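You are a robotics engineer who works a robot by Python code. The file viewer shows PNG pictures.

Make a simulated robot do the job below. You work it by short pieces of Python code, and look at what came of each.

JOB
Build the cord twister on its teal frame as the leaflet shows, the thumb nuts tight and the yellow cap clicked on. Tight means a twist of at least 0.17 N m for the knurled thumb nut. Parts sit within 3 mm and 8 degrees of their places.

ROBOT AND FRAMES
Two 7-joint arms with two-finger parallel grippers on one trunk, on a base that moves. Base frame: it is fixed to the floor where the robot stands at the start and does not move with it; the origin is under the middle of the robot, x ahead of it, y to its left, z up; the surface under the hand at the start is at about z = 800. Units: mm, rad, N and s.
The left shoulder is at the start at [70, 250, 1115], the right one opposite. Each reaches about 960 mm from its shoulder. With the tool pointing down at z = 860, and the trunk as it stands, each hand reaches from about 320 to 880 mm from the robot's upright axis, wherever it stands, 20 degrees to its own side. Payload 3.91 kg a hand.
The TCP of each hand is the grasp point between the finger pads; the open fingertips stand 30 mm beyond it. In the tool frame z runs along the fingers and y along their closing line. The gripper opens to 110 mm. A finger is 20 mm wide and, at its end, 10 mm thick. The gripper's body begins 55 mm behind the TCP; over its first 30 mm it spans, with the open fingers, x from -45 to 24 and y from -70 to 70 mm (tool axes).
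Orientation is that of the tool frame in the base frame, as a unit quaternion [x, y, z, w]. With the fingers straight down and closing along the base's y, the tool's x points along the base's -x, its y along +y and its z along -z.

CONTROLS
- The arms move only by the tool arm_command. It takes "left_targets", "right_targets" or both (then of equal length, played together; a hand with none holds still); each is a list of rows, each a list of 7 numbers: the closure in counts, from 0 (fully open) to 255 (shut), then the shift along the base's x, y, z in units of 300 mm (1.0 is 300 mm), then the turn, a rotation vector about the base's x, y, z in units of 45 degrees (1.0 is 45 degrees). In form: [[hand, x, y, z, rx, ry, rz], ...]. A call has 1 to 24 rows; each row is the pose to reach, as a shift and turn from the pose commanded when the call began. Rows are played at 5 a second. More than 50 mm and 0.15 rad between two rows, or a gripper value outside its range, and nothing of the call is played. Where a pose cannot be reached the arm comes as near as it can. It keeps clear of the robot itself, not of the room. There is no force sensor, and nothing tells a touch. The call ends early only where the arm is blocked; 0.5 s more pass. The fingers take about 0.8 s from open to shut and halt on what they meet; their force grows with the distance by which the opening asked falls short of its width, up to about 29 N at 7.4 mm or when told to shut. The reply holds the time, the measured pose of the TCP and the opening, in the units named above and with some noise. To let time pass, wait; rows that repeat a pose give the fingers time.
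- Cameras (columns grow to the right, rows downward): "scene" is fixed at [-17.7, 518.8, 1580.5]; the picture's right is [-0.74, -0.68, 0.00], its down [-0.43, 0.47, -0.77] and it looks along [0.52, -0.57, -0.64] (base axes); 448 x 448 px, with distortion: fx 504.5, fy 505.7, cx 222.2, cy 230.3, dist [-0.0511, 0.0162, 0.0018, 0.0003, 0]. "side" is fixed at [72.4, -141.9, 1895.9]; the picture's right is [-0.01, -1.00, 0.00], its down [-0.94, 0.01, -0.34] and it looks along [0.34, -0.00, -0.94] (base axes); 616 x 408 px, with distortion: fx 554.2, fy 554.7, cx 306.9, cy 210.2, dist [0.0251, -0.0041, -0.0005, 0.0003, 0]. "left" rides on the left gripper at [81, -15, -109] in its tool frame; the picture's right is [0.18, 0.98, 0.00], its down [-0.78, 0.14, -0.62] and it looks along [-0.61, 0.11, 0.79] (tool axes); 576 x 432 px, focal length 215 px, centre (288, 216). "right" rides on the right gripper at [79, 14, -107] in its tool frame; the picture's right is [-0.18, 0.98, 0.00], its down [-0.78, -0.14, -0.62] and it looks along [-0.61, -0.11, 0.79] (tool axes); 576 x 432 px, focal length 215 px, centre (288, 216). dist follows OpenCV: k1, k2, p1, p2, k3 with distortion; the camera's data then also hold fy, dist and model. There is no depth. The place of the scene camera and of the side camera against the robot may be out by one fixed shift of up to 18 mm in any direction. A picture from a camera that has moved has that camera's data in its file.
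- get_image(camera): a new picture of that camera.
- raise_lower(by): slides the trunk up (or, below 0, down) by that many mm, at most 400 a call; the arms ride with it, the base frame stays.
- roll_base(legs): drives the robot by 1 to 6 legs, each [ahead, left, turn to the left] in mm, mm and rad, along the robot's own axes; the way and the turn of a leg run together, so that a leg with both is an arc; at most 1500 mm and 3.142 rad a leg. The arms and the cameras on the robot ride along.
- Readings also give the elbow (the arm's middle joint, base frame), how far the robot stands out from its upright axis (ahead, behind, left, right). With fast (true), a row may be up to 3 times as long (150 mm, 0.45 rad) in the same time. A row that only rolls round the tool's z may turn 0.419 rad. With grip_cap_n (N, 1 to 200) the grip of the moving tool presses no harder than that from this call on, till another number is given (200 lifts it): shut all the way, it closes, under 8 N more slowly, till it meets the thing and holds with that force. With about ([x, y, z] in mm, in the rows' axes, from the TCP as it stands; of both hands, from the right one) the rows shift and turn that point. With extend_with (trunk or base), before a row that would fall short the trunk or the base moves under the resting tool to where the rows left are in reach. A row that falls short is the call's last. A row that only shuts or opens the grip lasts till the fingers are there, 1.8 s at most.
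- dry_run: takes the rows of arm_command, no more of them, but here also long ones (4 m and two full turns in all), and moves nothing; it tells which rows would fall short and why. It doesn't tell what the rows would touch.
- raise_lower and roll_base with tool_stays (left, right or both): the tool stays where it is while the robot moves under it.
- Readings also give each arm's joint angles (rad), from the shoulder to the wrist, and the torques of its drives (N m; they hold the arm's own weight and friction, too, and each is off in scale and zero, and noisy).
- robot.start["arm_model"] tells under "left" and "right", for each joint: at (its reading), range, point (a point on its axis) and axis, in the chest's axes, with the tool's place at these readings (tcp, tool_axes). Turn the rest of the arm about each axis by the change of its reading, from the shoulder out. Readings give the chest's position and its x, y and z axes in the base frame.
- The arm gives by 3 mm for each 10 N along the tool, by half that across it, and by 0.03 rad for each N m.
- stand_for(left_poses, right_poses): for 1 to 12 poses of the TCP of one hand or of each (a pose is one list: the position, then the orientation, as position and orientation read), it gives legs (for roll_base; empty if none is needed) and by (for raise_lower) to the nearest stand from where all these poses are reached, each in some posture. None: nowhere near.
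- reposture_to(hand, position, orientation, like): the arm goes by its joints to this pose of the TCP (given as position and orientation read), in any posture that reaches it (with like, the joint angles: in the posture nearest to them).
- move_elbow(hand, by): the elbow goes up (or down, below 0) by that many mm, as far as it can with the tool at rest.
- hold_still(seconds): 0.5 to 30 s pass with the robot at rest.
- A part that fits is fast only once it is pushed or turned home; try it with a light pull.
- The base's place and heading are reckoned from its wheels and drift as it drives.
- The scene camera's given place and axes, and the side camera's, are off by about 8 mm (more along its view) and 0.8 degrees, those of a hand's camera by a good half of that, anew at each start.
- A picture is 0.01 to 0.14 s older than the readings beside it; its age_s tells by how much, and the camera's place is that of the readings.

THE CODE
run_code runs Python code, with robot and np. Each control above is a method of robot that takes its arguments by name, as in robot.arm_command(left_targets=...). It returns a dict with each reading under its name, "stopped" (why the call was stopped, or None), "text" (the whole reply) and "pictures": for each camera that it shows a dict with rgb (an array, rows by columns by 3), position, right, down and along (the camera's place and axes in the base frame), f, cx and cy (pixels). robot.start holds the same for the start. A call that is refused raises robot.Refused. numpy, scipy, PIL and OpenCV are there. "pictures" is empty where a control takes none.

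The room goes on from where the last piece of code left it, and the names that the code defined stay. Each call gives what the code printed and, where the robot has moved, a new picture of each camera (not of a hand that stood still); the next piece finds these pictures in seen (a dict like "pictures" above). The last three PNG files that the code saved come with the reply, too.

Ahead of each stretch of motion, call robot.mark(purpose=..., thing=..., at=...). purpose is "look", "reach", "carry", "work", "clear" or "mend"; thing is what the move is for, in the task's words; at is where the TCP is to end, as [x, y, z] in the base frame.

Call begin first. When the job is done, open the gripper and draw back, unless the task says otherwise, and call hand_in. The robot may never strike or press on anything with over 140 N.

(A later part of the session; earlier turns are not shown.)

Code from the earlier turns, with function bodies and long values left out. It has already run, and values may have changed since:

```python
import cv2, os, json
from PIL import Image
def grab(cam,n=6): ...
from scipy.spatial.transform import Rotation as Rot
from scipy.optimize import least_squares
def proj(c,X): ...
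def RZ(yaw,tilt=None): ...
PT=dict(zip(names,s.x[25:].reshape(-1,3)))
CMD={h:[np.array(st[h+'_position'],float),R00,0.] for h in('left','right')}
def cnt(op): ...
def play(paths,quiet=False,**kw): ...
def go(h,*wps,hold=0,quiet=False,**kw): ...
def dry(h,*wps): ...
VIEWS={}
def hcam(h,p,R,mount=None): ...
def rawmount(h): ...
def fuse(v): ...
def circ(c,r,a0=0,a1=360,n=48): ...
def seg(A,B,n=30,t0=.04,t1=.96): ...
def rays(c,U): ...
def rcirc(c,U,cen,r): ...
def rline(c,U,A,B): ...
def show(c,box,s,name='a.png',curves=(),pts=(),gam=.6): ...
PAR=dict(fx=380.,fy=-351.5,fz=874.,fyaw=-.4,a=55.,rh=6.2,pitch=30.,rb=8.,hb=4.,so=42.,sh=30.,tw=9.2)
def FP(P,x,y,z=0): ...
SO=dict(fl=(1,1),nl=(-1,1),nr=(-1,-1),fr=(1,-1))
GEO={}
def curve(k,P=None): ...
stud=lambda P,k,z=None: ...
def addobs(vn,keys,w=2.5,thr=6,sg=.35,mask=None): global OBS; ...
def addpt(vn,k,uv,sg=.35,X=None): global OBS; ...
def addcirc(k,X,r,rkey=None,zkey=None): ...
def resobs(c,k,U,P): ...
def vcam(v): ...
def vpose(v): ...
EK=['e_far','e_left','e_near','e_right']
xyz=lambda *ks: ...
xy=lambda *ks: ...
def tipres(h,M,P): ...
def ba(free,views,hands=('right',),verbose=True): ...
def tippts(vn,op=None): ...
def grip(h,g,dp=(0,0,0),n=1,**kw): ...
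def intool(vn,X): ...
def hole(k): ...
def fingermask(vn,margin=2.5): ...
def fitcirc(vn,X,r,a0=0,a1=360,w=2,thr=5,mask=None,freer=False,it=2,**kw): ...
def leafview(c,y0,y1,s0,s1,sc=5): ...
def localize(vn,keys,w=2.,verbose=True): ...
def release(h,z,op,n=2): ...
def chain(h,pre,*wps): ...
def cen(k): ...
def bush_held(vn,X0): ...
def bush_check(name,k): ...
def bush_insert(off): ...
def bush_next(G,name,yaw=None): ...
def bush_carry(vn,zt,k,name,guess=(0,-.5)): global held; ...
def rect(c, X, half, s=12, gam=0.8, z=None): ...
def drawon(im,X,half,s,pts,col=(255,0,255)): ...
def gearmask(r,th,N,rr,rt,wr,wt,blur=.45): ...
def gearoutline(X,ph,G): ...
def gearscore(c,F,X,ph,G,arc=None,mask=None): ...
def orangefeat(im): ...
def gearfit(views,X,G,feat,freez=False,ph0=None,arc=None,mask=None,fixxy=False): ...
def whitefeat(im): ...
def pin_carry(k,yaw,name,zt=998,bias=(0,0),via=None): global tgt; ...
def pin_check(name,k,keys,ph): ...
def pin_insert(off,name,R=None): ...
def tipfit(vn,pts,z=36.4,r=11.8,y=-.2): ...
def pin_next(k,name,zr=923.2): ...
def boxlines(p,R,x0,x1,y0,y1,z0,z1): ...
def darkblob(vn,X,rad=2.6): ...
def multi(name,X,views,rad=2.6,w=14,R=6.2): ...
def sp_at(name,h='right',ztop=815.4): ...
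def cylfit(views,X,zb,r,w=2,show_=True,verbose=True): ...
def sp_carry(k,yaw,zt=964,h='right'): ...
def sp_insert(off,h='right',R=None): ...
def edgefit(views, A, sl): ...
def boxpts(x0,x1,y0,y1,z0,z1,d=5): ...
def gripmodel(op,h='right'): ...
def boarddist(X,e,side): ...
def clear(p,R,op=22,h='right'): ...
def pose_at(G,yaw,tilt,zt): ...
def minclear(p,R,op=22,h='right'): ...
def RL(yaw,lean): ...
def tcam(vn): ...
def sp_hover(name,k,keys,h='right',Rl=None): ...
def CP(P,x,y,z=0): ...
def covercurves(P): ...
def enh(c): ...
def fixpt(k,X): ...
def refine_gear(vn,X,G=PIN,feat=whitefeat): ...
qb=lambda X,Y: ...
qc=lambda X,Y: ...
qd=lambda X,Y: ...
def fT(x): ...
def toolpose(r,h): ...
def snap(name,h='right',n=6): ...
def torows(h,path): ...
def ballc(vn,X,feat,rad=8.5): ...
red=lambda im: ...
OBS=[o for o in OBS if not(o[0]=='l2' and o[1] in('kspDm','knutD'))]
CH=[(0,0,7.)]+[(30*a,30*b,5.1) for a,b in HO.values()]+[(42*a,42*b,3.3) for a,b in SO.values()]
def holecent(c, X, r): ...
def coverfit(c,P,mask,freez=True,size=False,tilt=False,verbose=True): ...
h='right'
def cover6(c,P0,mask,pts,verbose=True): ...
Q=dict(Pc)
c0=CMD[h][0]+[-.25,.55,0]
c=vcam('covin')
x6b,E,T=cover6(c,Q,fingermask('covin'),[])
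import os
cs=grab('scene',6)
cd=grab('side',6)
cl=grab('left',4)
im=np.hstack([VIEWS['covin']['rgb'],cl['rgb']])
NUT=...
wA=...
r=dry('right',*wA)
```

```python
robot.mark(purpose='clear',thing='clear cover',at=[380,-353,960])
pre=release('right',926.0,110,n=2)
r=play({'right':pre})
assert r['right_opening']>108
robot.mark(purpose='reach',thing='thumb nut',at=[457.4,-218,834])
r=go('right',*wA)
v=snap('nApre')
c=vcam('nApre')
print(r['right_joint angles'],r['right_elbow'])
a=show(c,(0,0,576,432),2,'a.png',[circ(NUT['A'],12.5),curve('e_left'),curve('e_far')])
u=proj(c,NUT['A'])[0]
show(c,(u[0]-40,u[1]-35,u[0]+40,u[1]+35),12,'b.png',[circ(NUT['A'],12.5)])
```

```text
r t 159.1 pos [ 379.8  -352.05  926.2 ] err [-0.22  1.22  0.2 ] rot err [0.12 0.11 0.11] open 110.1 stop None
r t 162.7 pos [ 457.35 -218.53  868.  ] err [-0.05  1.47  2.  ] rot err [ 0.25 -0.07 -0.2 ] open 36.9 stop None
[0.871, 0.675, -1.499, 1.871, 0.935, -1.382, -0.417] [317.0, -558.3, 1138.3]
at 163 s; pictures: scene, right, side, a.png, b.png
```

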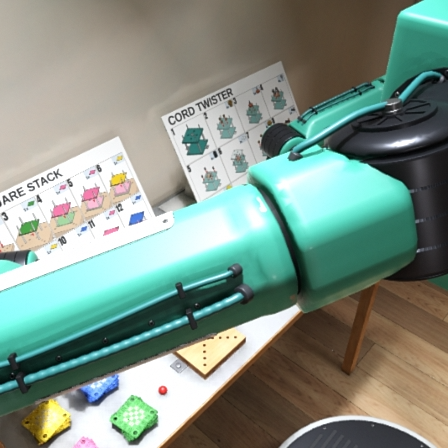

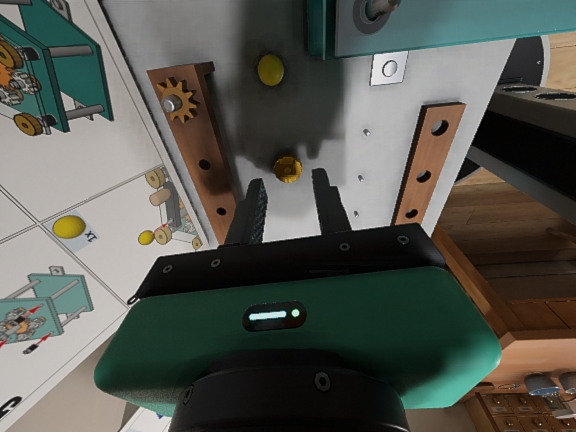

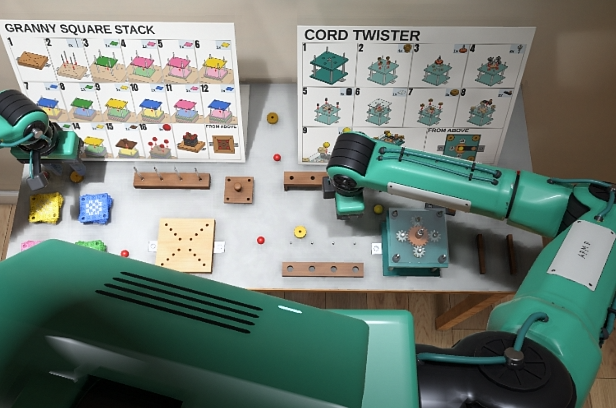

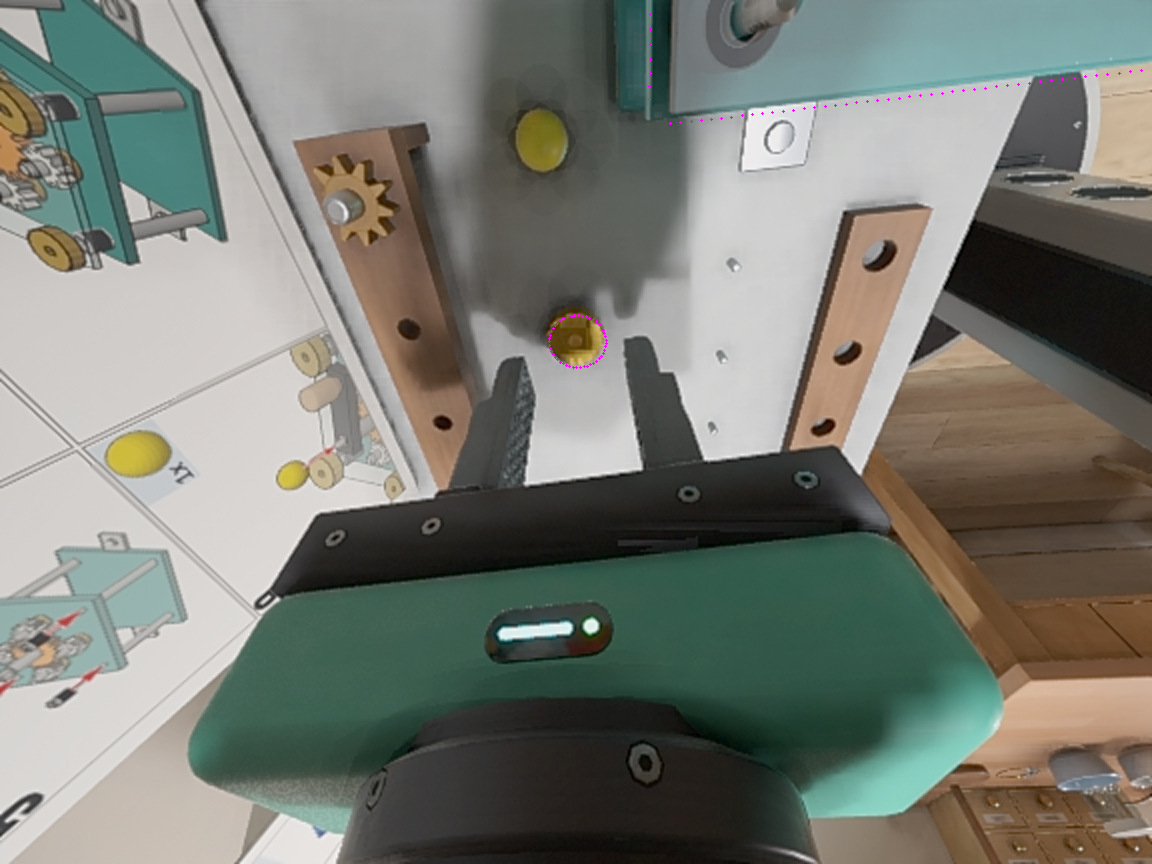

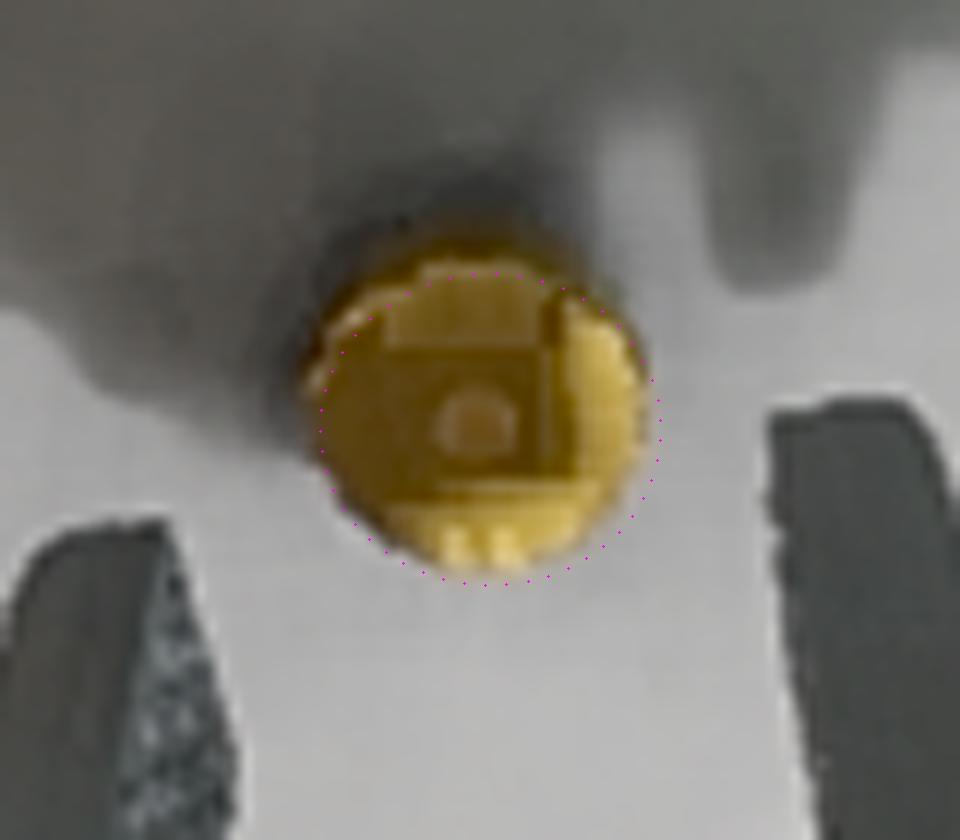

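```python
def nutfit(c,X,r=12.5,w=2.2,mask=None,bore=True):
    X=np.array(X,float); d=X[:2]-c['position'][:2]; a=np.degrees(np.arctan2(d[1],d[0]))
    X1,r1,U1=fitcirc(c,X,r,a-95,a+95,w=w,mask=mask)
    X2,r2,U2=fitcirc(c,X1,2.8,w=1.3,freer=True,thr=2.5)
    return X1,X2,r2,U1,U2
c=vcam('nApre'); X1,X2,r2,U1,U2=nutfit(c,NUT['A']+[1,-.7,0]); print(X1,X2,r2)
print('tool',intool('nApre',X1),intool('nApre',X2))
Xf,rf,Uf=fitcirc(c,X1,12.5,-10,190,w=1.5,freer=True); print(Xf,rf)
u=proj(c,X1)[0]
show(c,(u[0]-30,u[1]-30,u[0]+30,u[1]+30),14,'a.png',[circ(X1,12.5),circ(X2,r2,n=16),circ(X1-[0,0,8],12.5,180,360)],[U1,U2])
cd=grab('side',8)
show(cd,(370,190,470,290),9,'b.png',gam=.8)
```

```text
[ 458.15 -219.52  812.8 ] [ 458.31 -218.94  812.8 ] 3.0408778107308767
tool [ 0.89 -0.74 54.37] [ 0.33 -0.95 54.37]
[ 458.1  -219.21  812.8 ] 12.282303080034234
at 163 s; pictures: a.png, b.png
```

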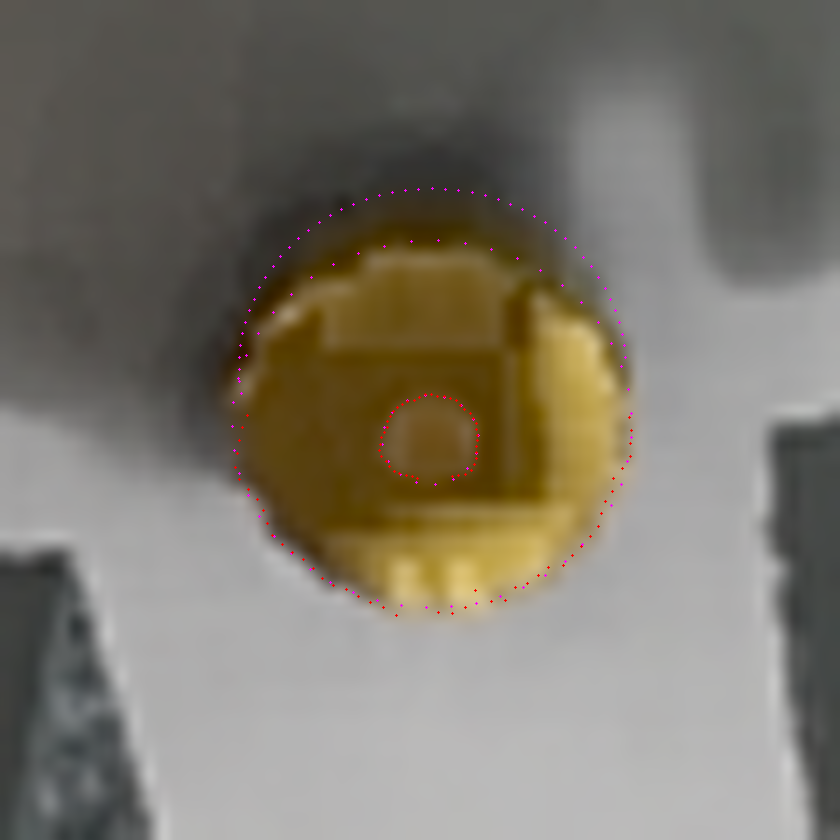

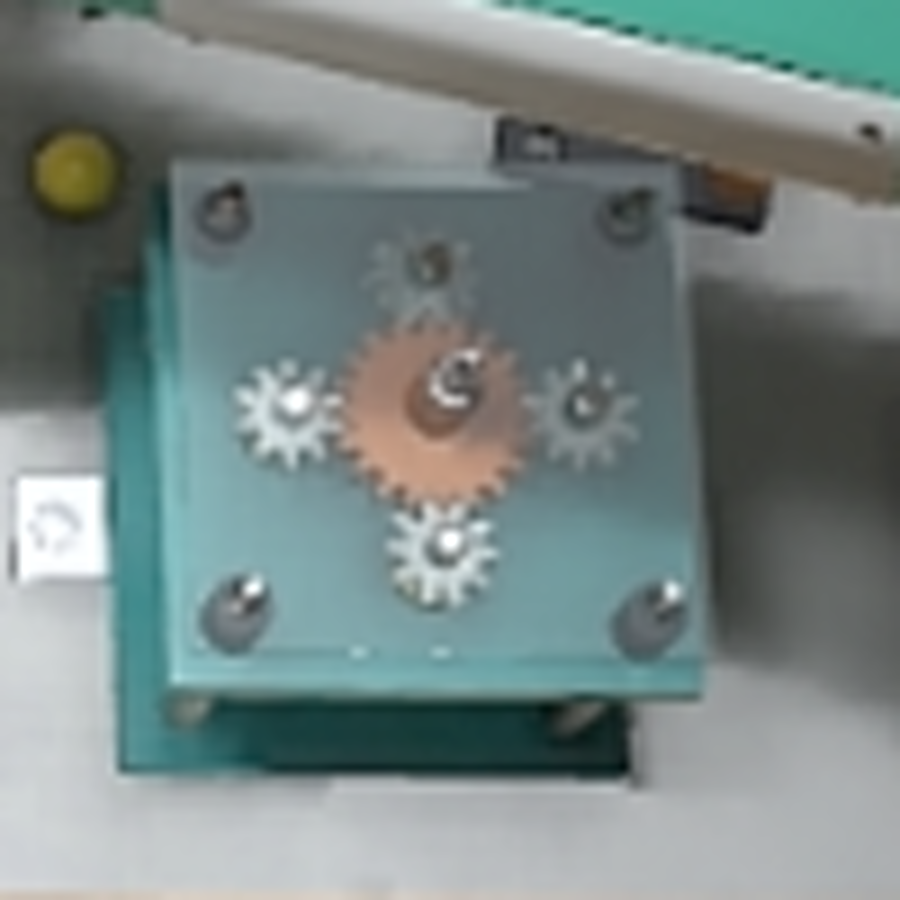

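```python
p,R=vpose('nApre'); d=R.apply([.45,-.9+.2,0]); c0=CMD['right'][0]
r=go('right',dict(p=[c0[0]+d[0],c0[1]+d[1],833.],v=14))
v=snap('nAat'); c=vcam('nAat')
X1,X2,r2,U1,U2=nutfit(c,[458.2,-219,812.8],r=12.2,mask=fingermask('nAat',1)); print(X1,X2,r2,vpose('nAat')[0])
print('tool',intool('nAat',X1),intool('nAat',X2))
u=proj(c,X1)[0]
show(c,(u[0]-40,u[1]-35,u[0]+40,u[1]+35),12,'a.png',[circ(X1,12.2),circ(X2,r2,n=16)],[U1,U2])
```

```text
r t 163.7 pos [ 458.75 -219.02  833.6 ] err [0.62 1.36 0.6 ] rot err [ 0.15  0.33 -0.2 ] open 36.9 stop None
[ 458.03 -219.82  812.8 ] [ 458.   -219.26  812.8 ] 2.8577507233210158 [ 458.33 -219.55  833.9 ]
tool [ 0.29  0.24 21.1 ] [-0.27  0.22 21.1 ]
at 164 s; pictures: scene, right, side, a.png
```

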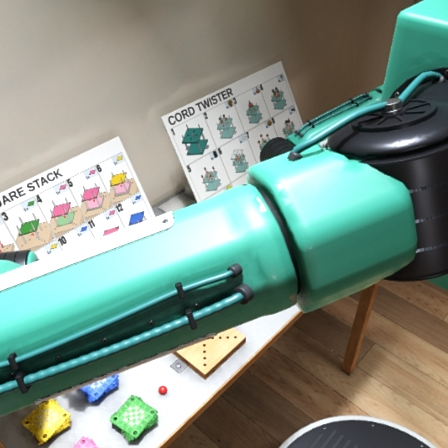

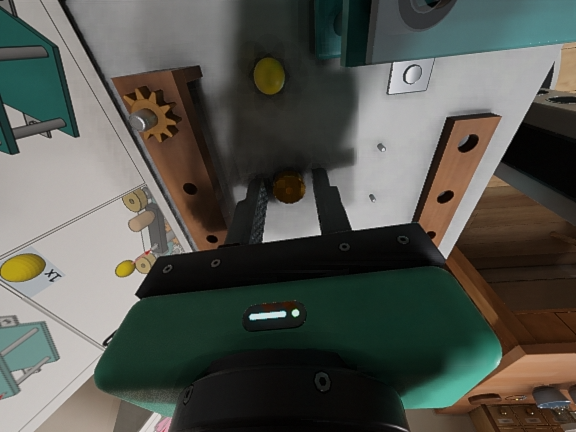

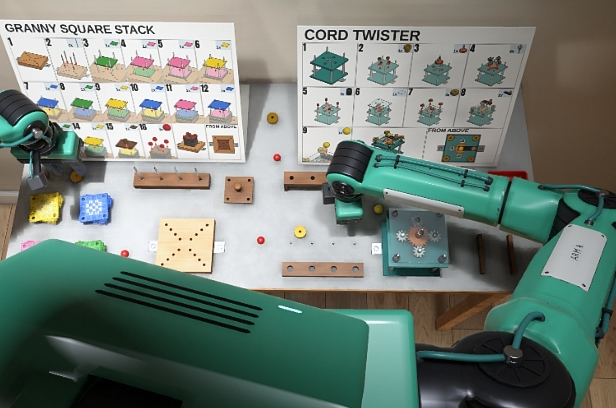

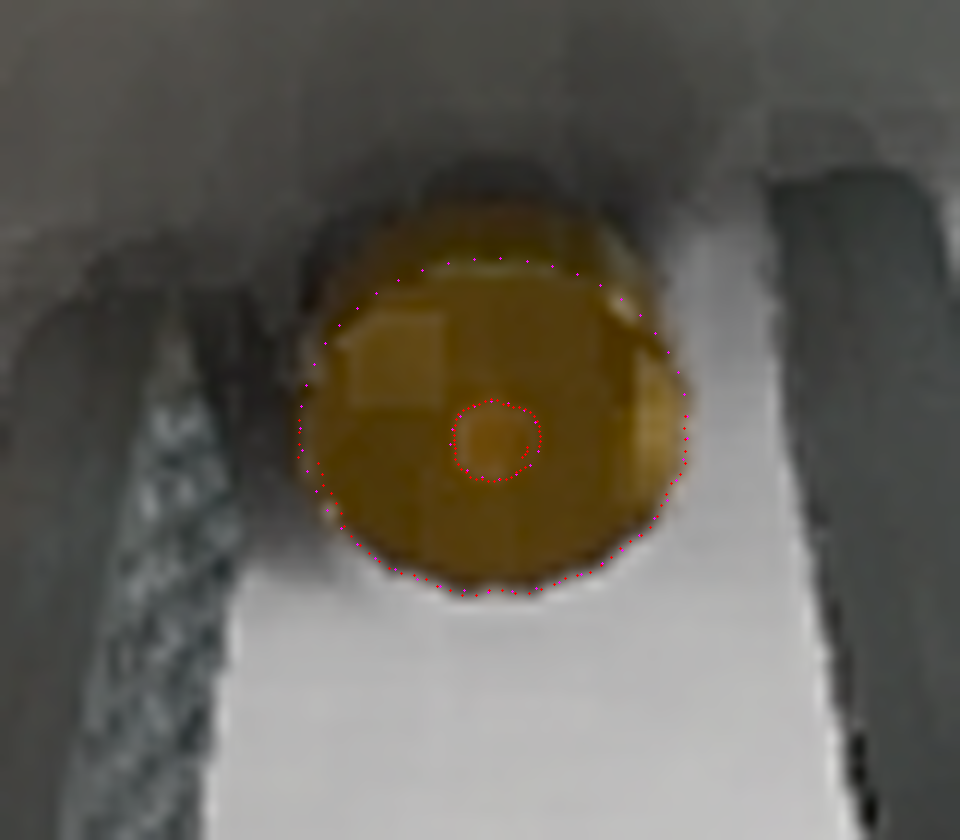

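```python
r=grip('right',255)
v=snap('nAheld0')
S=stud(PAR,'fr'); print(S)
w=[dict(p=[458,-220.4,905],R=RZ(105),v=30,r=35),dict(p=[452,-262,966],R=RZ(135),r=35),dict(p=[S[0],S[1]-1.3,966],R=RZ(186),r=16),dict(p=[S[0],S[1]-1.3,947.5],R=RZ(190),v=12)]
d=dry('right',*w)
if 'every row is in reach' in d['text'] and 20<r['right_opening']<26:
    robot.mark(purpose='carry',thing='thumb nut',at=[S[0],S[1],938])
    r=go('right',*w); print(r['right_joint angles'],r['right_joint torques'],r['right_elbow'])
    v=snap('nAhov'); c=vcam('nAhov')
    show(c,(176,20,400,264),4,'a.png',[curve(x) for x in EK]+[circ(stud(PAR,kk,z),2.5,n=12) for z in(0,30) for kk in SO],gam=.6)
```

```text
r t 164.3 pos [ 458.95 -219.12  833.5 ] err [0.82 1.26 0.5 ] rot err [ 0.15  0.33 -0.2 ] open 24.0 stop None
[ 421.08 -393.99  906.39]
15 rows; every row is in reach
r t 167.8 pos [ 420.51 -393.54  947.  ] err [-0.57  1.75 -0.5 ] rot err [-0.34 -0.03  0.  ] open 23.9 stop None
[1.108, 1.175, -1.658, 2.126, 1.124, -1.241, -2.281] [16.35, 4.2, 4.39, 2.3, 0.02, -0.24, 0.29] [222.0, -680.5, 1266.2]
at 168 s; pictures: scene, right, side, a.png
```

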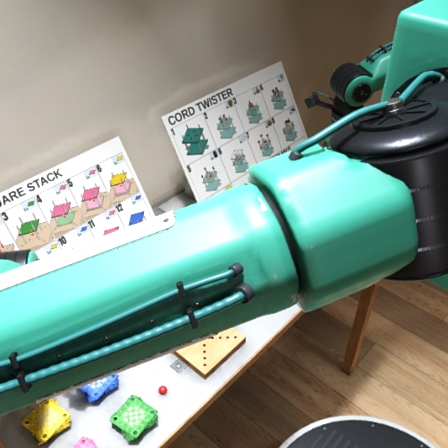

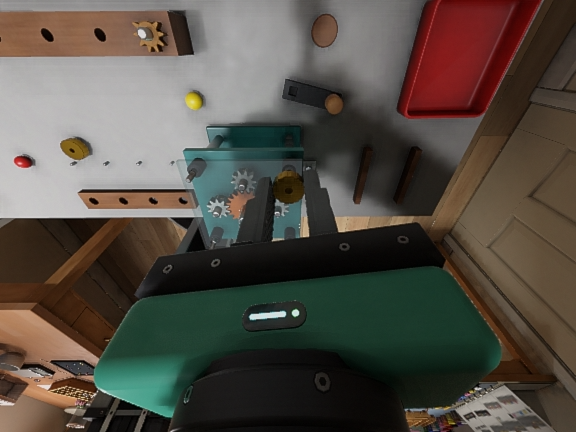

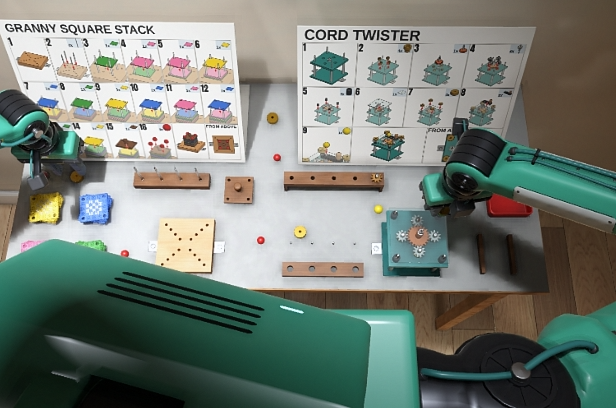

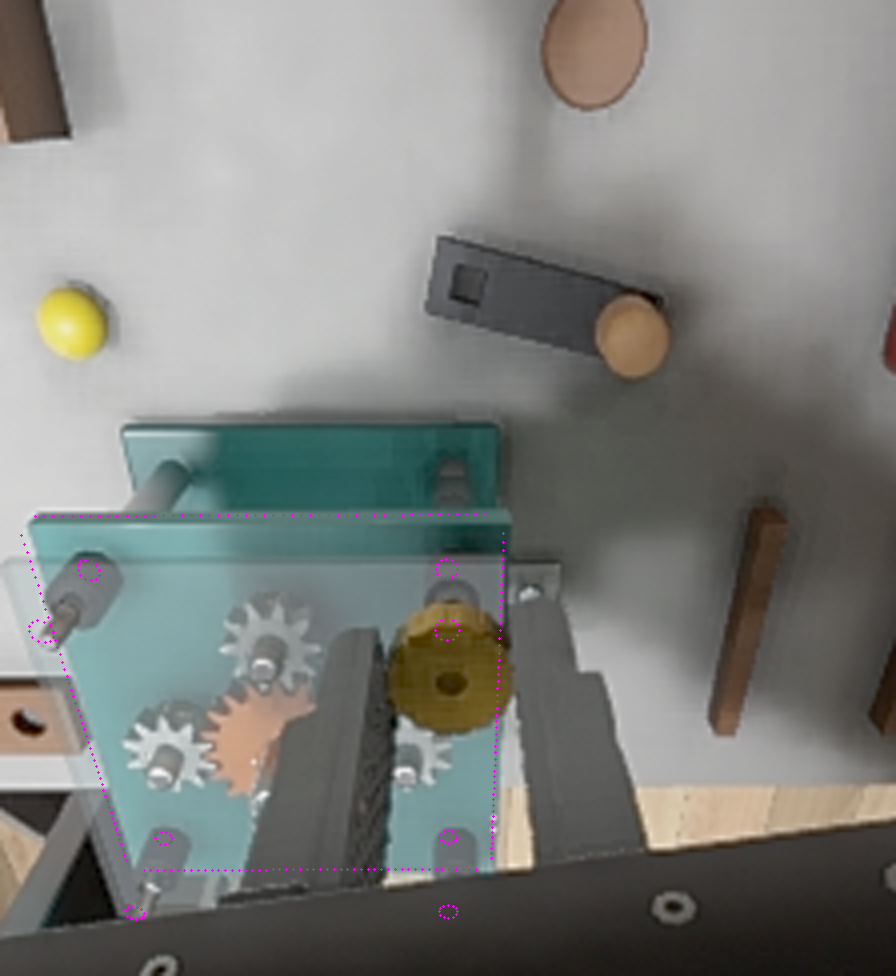

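```python
def localize2(vn,keys,w=3.,sp=1.2,sr=.3,verbose=True,pts=(),mask=None):
    v=VIEWS[vn]; m0=fingermask(vn); m=m0 if mask is None else (lambda U:m0(U)&mask(U))
    for ww in(w,1.3,1.0):
        addobs(vn,keys,w=ww,mask=m); ob=[o for o in OBS if o[0]==vn and o[1] in keys]
        def f(d):
            c=hcam(v['h'],v['p']+d[:3],Rot.from_rotvec(d[3:]/100)*v['R']); r=[d[:3]/sp,d[3:]/sr]
            for _,k,U,sg in ob:
                e=resobs(c,k,U,PAR); r.append(np.sign(e)*np.sqrt(np.log1p((e/.6)**2))*.6/sg)
            for X,u in pts: r.append((proj(c,X)[0]-u)/.35)
            return np.concatenate(r)
        s=least_squares(f,v.get('d',np.zeros(6))*[1,1,1,100,100,100]); v['d']=s.x*[1,1,1,.01,.01,.01]
    p,R=vpose(vn)
    if verbose: print(vn,'pose',p,'d',v['d'][:3],np.degrees(v['d'][3:]),'vs cmd',p-v['cmd'][0],'sd',np.sqrt(np.diag(np.linalg.inv(s.jac.T@s.jac)))[:3],[(o[1],len(o[2]),round(float(np.median(np.abs(resobs(vcam(vn),o[1],o[2],PAR)))),2)) for o in ob])
    return p,R
print({k:v[0] for k,v in GEO.items()})
c=vcam('nAhov')
a=show(c,(172,138,252,218),12,None,[curve(x) for x in EK]+[circ(stud(PAR,kk,z),2.5,n=12) for z in(0,30) for kk in SO],gam=.7)
b=show(c,(250,138,330,218),12,None,[curve(x) for x in EK]+[circ(stud(PAR,kk,z),2.5,n=12) for z in(0,30) for kk in SO],gam=.7)
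Image.fromarray(np.hstack([a,b])).save('a.png')
```

```text
{'h_far': 'c', 'h_left': 'c', 'h_near': 'c', 'h_right': 'c', 'boss': 'c', 'e_far': 'l', 'e_left': 'l', 'e_near': 'l', 'e_right': 'l', 'b1': 'c', 'b2': 'c', 'b3': 'c', 'spB': 'p', 'cap': 'p', 'nutA': 'p', 'nutB': 'p', 'rackc': 'p', 's_far': 'c', 's_left': 'c', 's_near': 'c', 's_right': 'c', 'b0': 'c', 'kp1': 'p', 'kp2': 'p', 'kp3': 'p', 'kp4': 'p', 'kspC': 'p', 'knutC': 'p', 'knutA': 'p', 'ksun': 'p', 'kspA': 'p', 'kcap': 'p', 'kspDm': 'p', 'knutD': 'p', 'c_far': 'l', 'c_right': 'l', 'c_near': 'l', 'c_left': 'l', 'knutB': 'p', 'ksunf': 'p', 'redD': 'p', 'nD': 'p', 'red2': 'p'}
at 168 s; pictures: a.png
```

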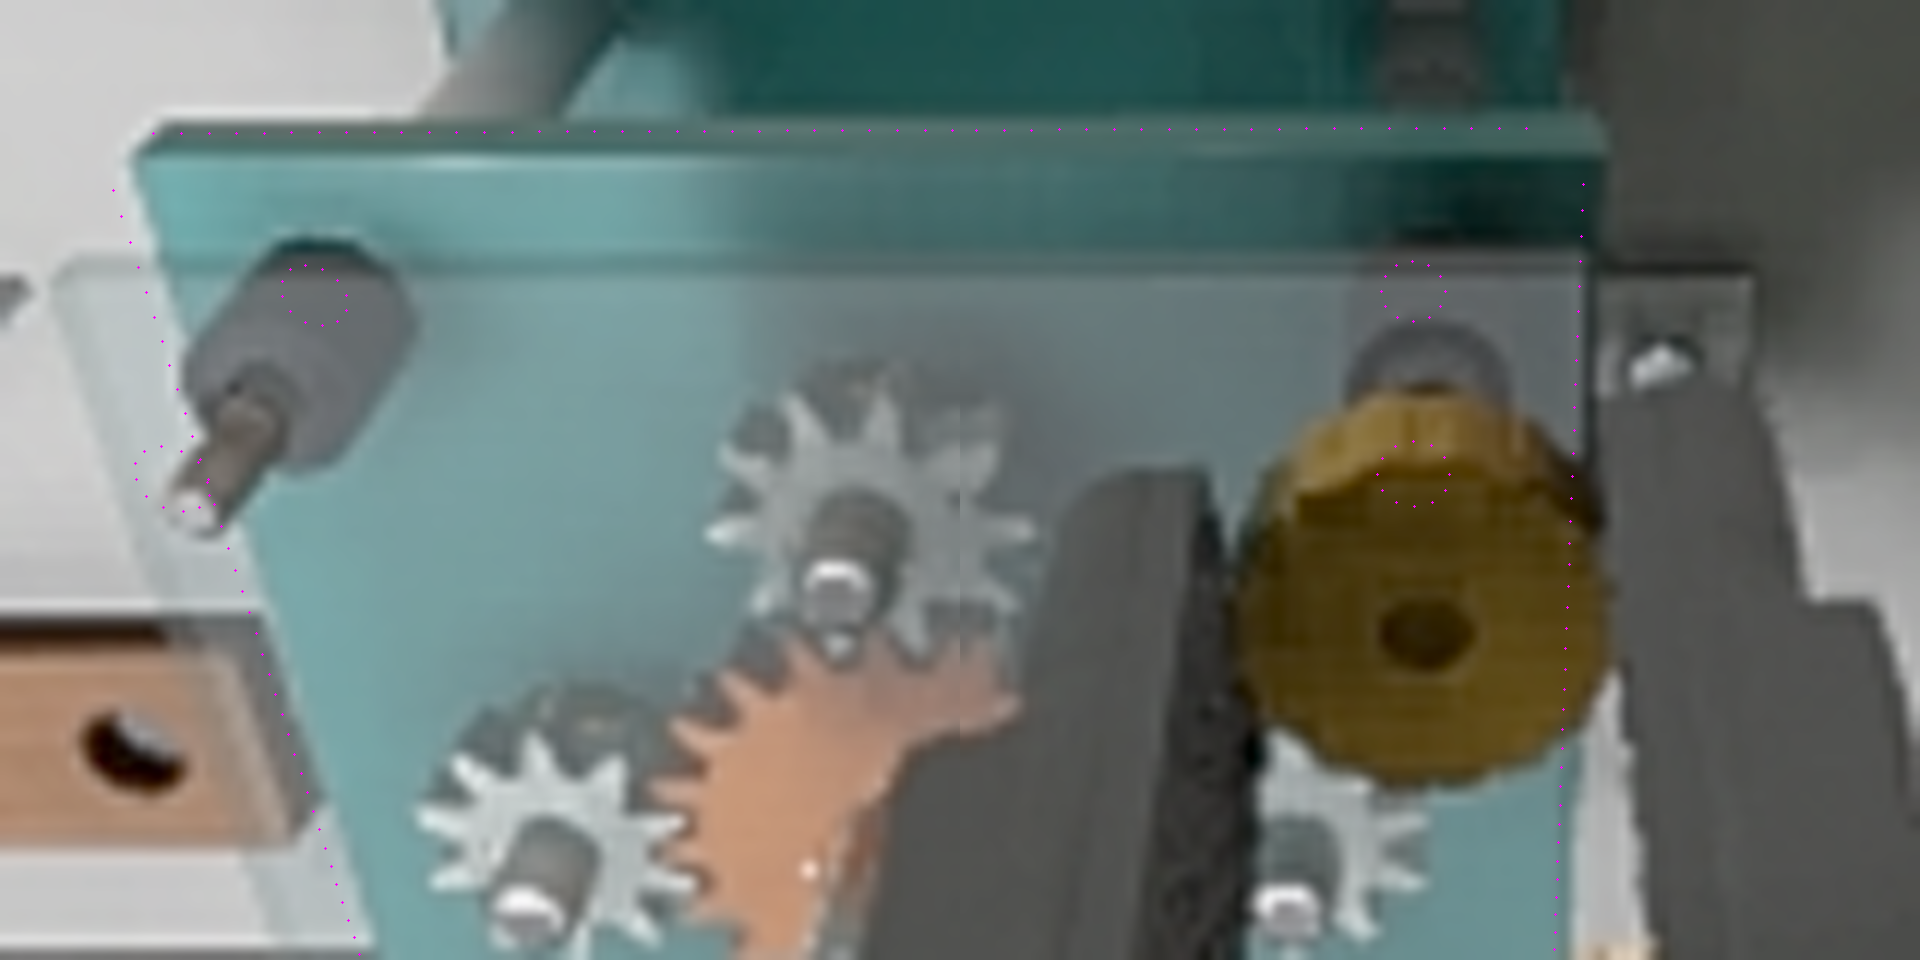

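```python
v=VIEWS['nAhov']; v['d']=np.array([1.8,1.8,0,0,0,0.])
def notnut(vn,held,marg=3):
    c=tcam(vn); m=np.zeros((432,576),np.uint8)
    X=np.vstack([circ(held,12.5),circ(held+[0,0,9],12.5)]); cv2.fillConvexPoly(m,cv2.convexHull(np.round(proj(c,X)).astype(np.int32)),1)
    m=cv2.dilate(m,np.ones((2*marg+1,)*2,np.uint8))
    return lambda U:m[np.clip(np.round(U[:,1]).astype(int),0,431),np.clip(np.round(U[:,0]).astype(int),0,575)]==0
held=np.array([0,0,21.1])
p,R=localize2('nAhov',['e_far','e_left','e_right'],w=1.3,pts=[(stud(PAR,'fl'),np.array([187.8,180.]))],mask=notnut('nAhov',held))
ct=tcam('nAhov')
X2,r2,U2=fitcirc(ct,held,2.8,w=1.5,freer=True); X1,r1,U1=fitcirc(ct,held,12.1,100,260,w=1.5,mask=fingermask('nAhov',.5))
print('bore',X2,r2,'outer',X1)
B=p+R.apply(X2+[0,0,14]); print('nut bottom',B,'off',stud(PAR,'fr')-B)
c=vcam('nAhov')
stubs=[FP(PAR,x,y,23.6) for x,y in((30,0),(0,30),(0,-30),(-30,0))]
cv_=[curve(x) for x in EK]+[circ(stud(PAR,kk,z),2.5,n=12) for z in(20,30) for kk in SO]+[circ(stud(PAR,kk,z),6,n=24) for z in(0,16) for kk in SO]+[circ(s_,3,n=12) for s_ in stubs]+[circ(p+R.apply(X2),12.1),circ(p+R.apply(X2),r2,n=12)]
a=show(c,(172,138,252,218),12,None,cv_,gam=.7)
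b=show(c,(250,138,330,218),12,None,cv_,gam=.7)
Image.fromarray(np.hstack([a,b])).save('a.png')
```

```text
nAhov pose [ 422.45 -393.44  946.82] d [ 1.8   1.28 -0.49] [ 0.12  0.03 -0.03] vs cmd [ 1.37  1.85 -0.68] sd [0.24 0.26 0.4 ] [('e_far', 38, 0.18), ('e_left', 46, 0.31), ('e_right', 25, 0.18)]
bore [-0.4  -0.16 21.1 ] 2.785565151996067 outer [-0.16 -0.26 21.1 ]
nut bottom [ 422.05 -393.44  911.72] off [-0.97 -0.55 -5.33]
at 168 s; pictures: a.png
```

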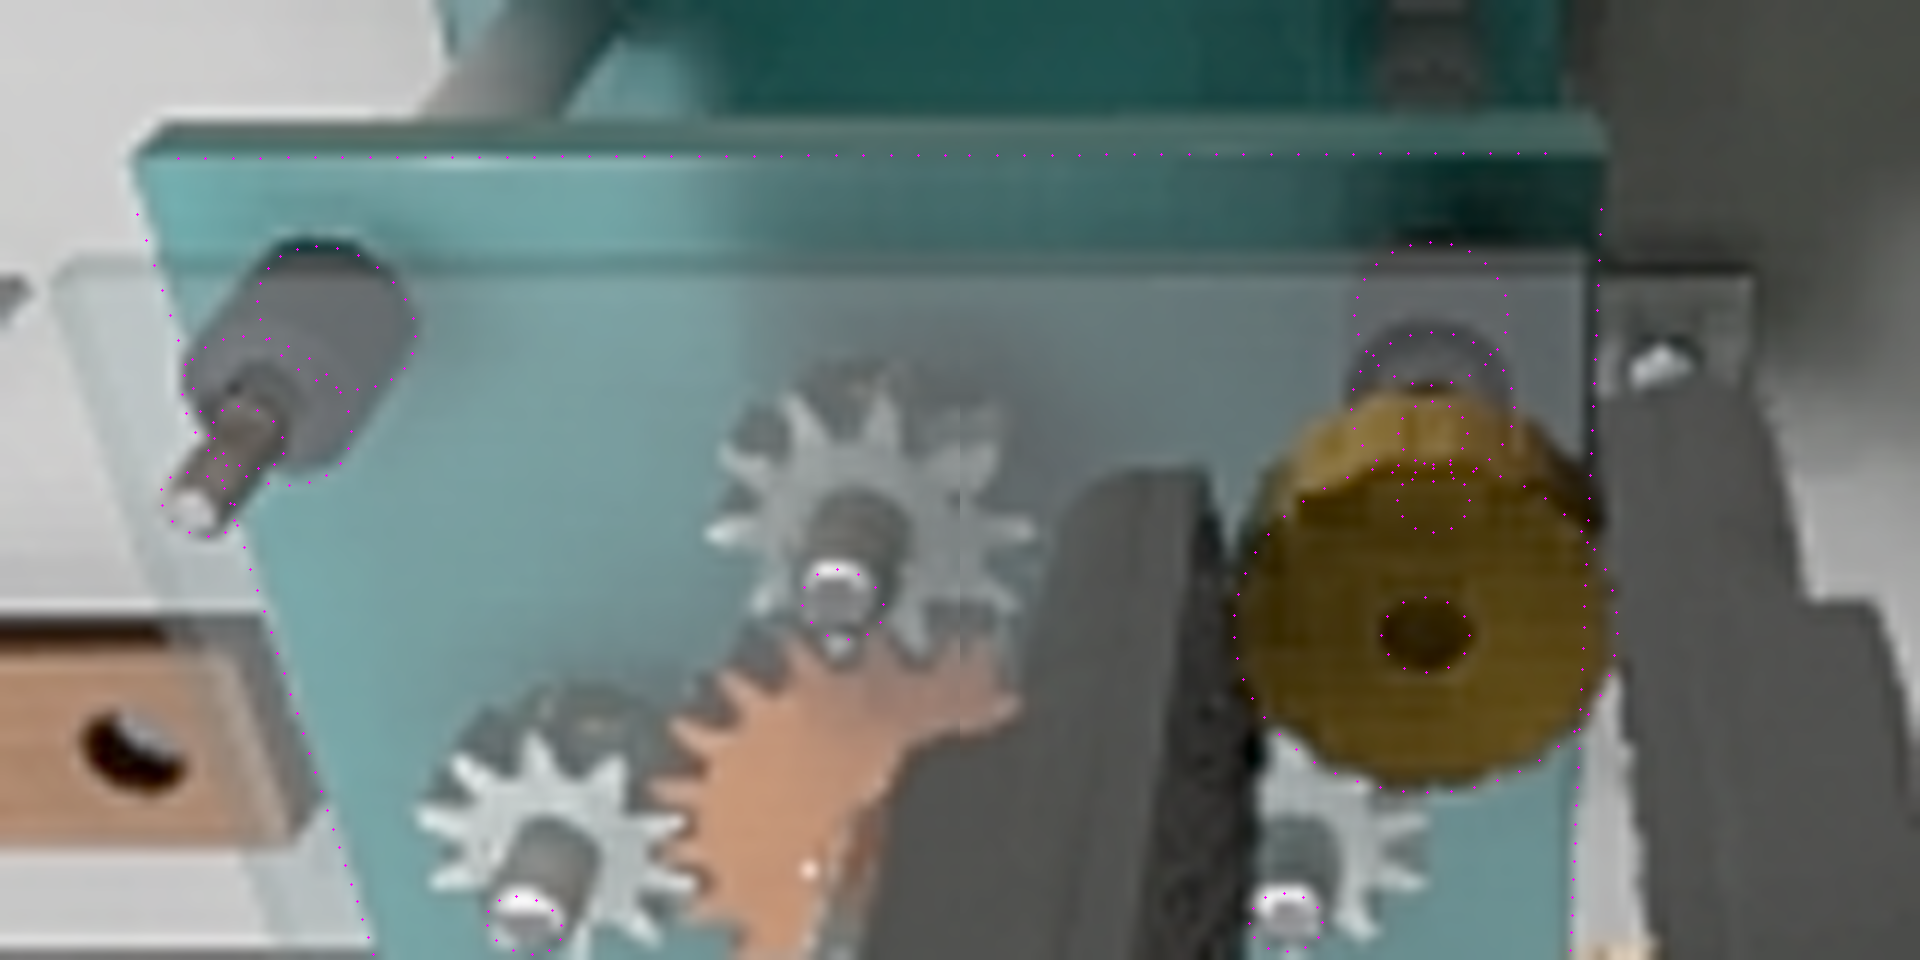

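```python
HELD=X2.copy()
c0=CMD['right'][0]+[-1.05,-.5,0]
r=go('right',dict(p=c0-[0,0,1.5],v=3,r=.5),dict(p=c0-[0,0,9],v=3.5))
print(r['right_joint torques'])
def nutview(name,k,h='right',keys=('e_far','e_left','e_right'),d0=None,pts=()):
    v=snap(name,h)
    if d0 is not None: v['d']=np.array(d0,float)
    p,R=localize2(name,list(keys),w=1.5,mask=notnut(name,HELD),pts=pts)
    ct=tcam(name); X2,r2,U2=fitcirc(ct,HELD,2.8,w=1.5,freer=True); X1,r1,U1=fitcirc(ct,HELD,12.1,100,260,w=1.5,mask=fingermask(name,.5))
    T=p+R.apply(X2); print('bore',X2,round(r2,2),'outer',X1,'top',T,'top above plate',T[2]-PAR['fz'],'off',(stud(PAR,k)-T)[:2])
    c=vcam(name); u=proj(c,T)[0]
    cv_=[curve(x) for x in EK]+[circ(stud(PAR,kk,z),2.5,n=12) for z in(30,) for kk in SO]+[circ(stud(PAR,kk,z),6,n=24) for z in(0,) for kk in SO]+[circ(T,12.1),circ(T,r2,n=12)]
    a=show(c,(round(u[0])-26,round(u[1])-36,round(u[0])+26,round(u[1])+24),15,None,cv_,gam=.6)
    b=show(c,(168,40,408,265),4,None,cv_,gam=.7)
    Image.fromarray(np.hstack([a,b])).save('a.png'); return p,R,T
p,R,T=nutview('nAin','fr',d0=VIEWS['nAhov']['d'])
```

```text
r t 168.6 pos [ 419.71 -395.44  938.9 ] err [-0.32  0.35  0.4 ] rot err [-0.33 -0.14 -0.11] open 23.9 stop None
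[15.71, 4.42, 4.79, 3.01, 0.09, -0.32, 0.2]
nAin pose [ 421.45 -394.25  939.09] d [1.34 1.11 0.37] [ 0.03 -0.07 -0.01] vs cmd [1.42 1.54 0.59] sd [0.24 0.27 0.41] [('e_far', 38, 0.15), ('e_left', 44, 0.14), ('e_right', 24, 0.13)]
bore [-0.36 -0.17 21.1 ] 2.69 outer [-0.12 -0.23 21.1 ] top [ 421.12 -394.23  917.99] top above plate 41.60646966021045 off [-0.04  0.24]
at 169 s; pictures: scene, right, side, a.png
```

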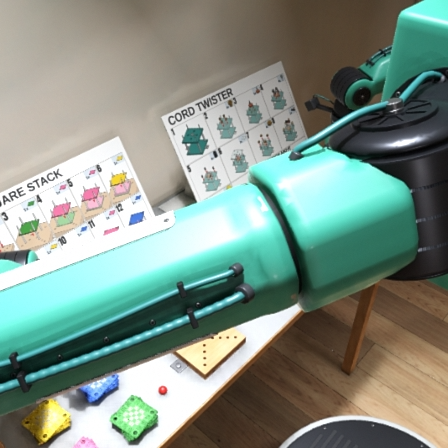

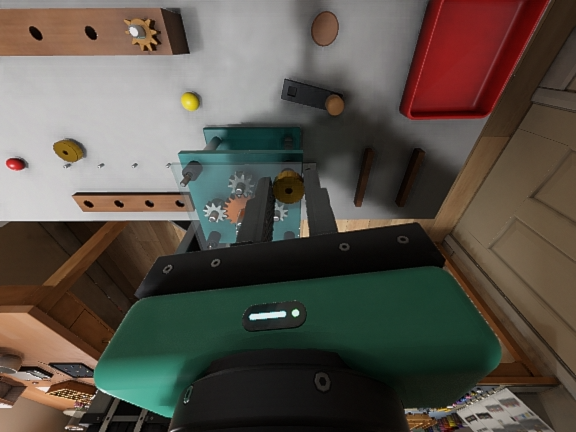

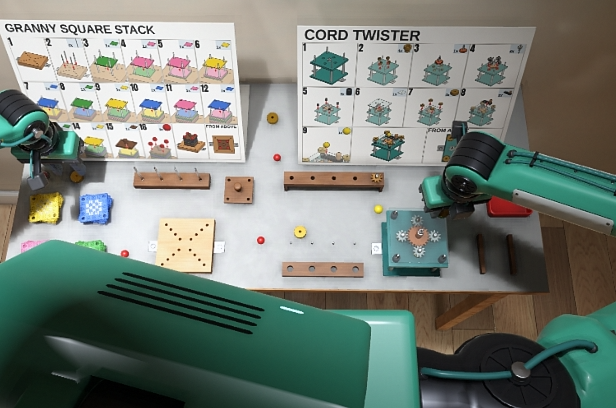

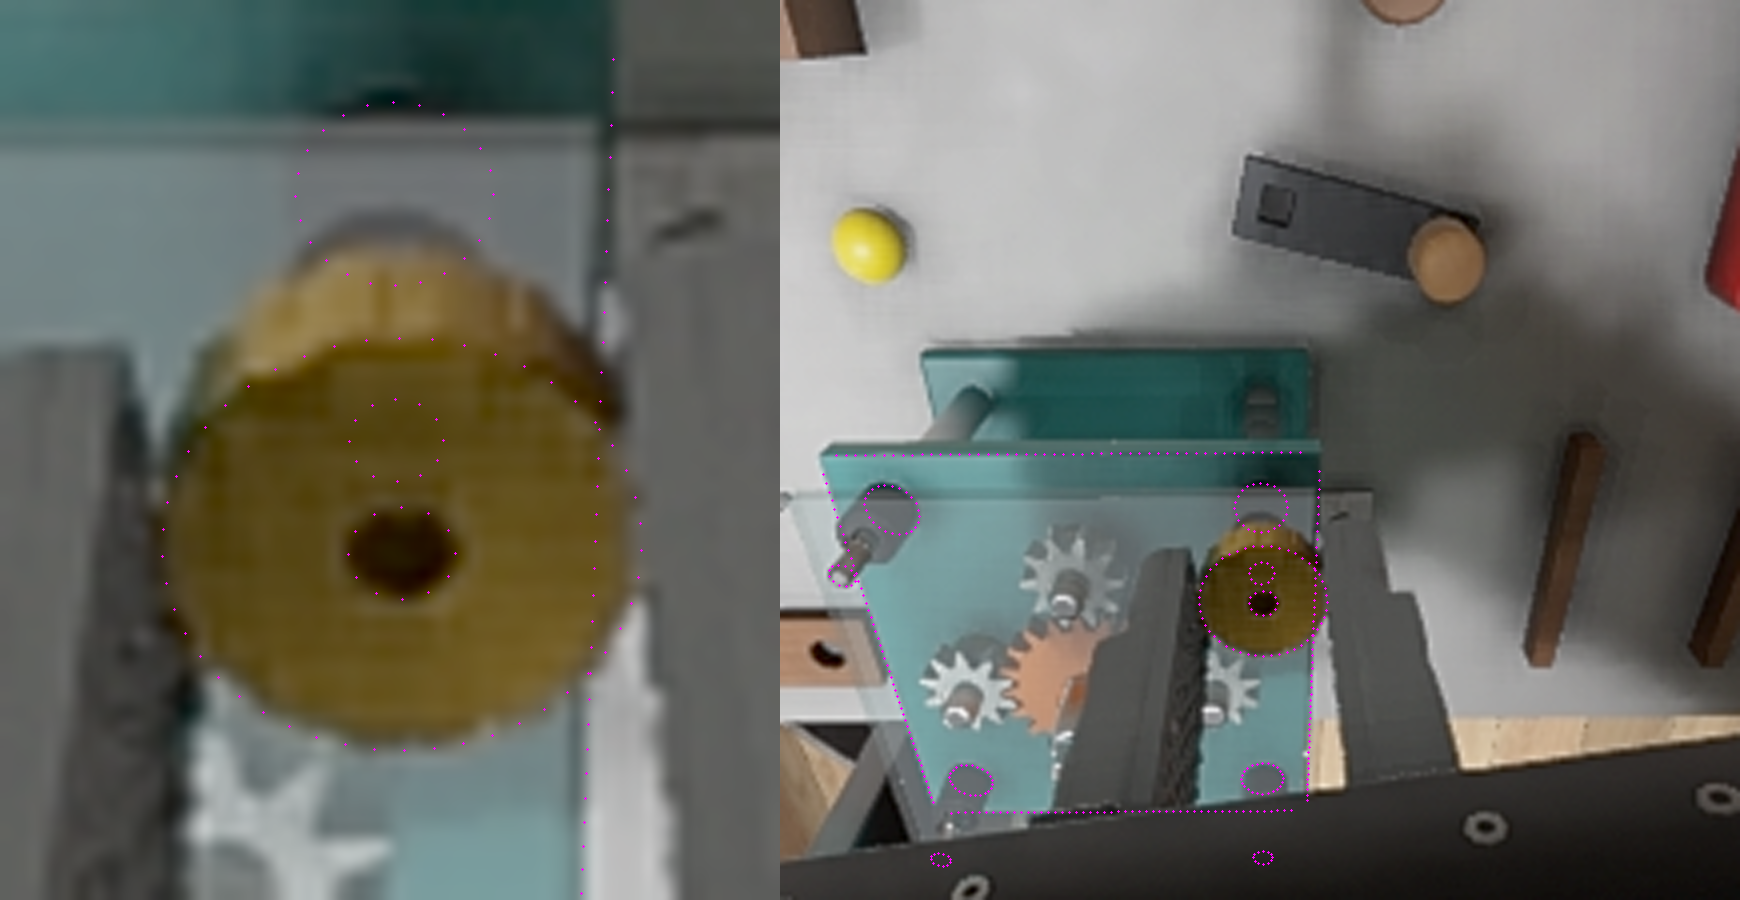

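```python
c0=CMD['right'][0]
r=go('right',dict(p=c0-[0,0,3],v=3))
print(r['right_joint torques'])
p,R,T=nutview('nAin2','fr',d0=VIEWS['nAin']['d'])
def zread(h='right',n=8):
    o=[]
    for i in range(n):
        r=robot.get_image(camera='side')
        if h+'_position' not in r: print(r.keys()); return
        o.append(np.r_[toolpose(r,h)[0],r[h+'_joint torques']])
    o=np.array(o); return o.mean(0),o.std(0)
print(zread())
```

```text
r t 169.3 pos [ 419.51 -395.64  935.7 ] err [-0.52  0.15  0.2 ] rot err [-0.33 -0.14 -0.11] open 23.9 stop None
[15.23, 5.97, 3.79, 4.08, 0.06, -0.43, 0.29]
nAin2 pose [ 421.58 -394.19  935.91] d [ 1.8   1.74 -0.53] [ 0.1  -0.08  0.09] vs cmd [1.55 1.6  0.41] sd [0.23 0.26 0.4 ] [('e_far', 32, 0.12), ('e_left', 42, 0.13), ('e_right', 21, 0.16)]
bore [-0.28 -0.2  21.1 ] 2.68 outer [-0.17 -0.26 21.1 ] top [ 421.33 -394.09  914.81] top above plate 38.42436543187921 off [-0.25  0.1 ]
dict_keys(['stopped', 'text', 'taken', 'pictures'])
None
at 169 s; pictures: scene, right, side, a.png
```

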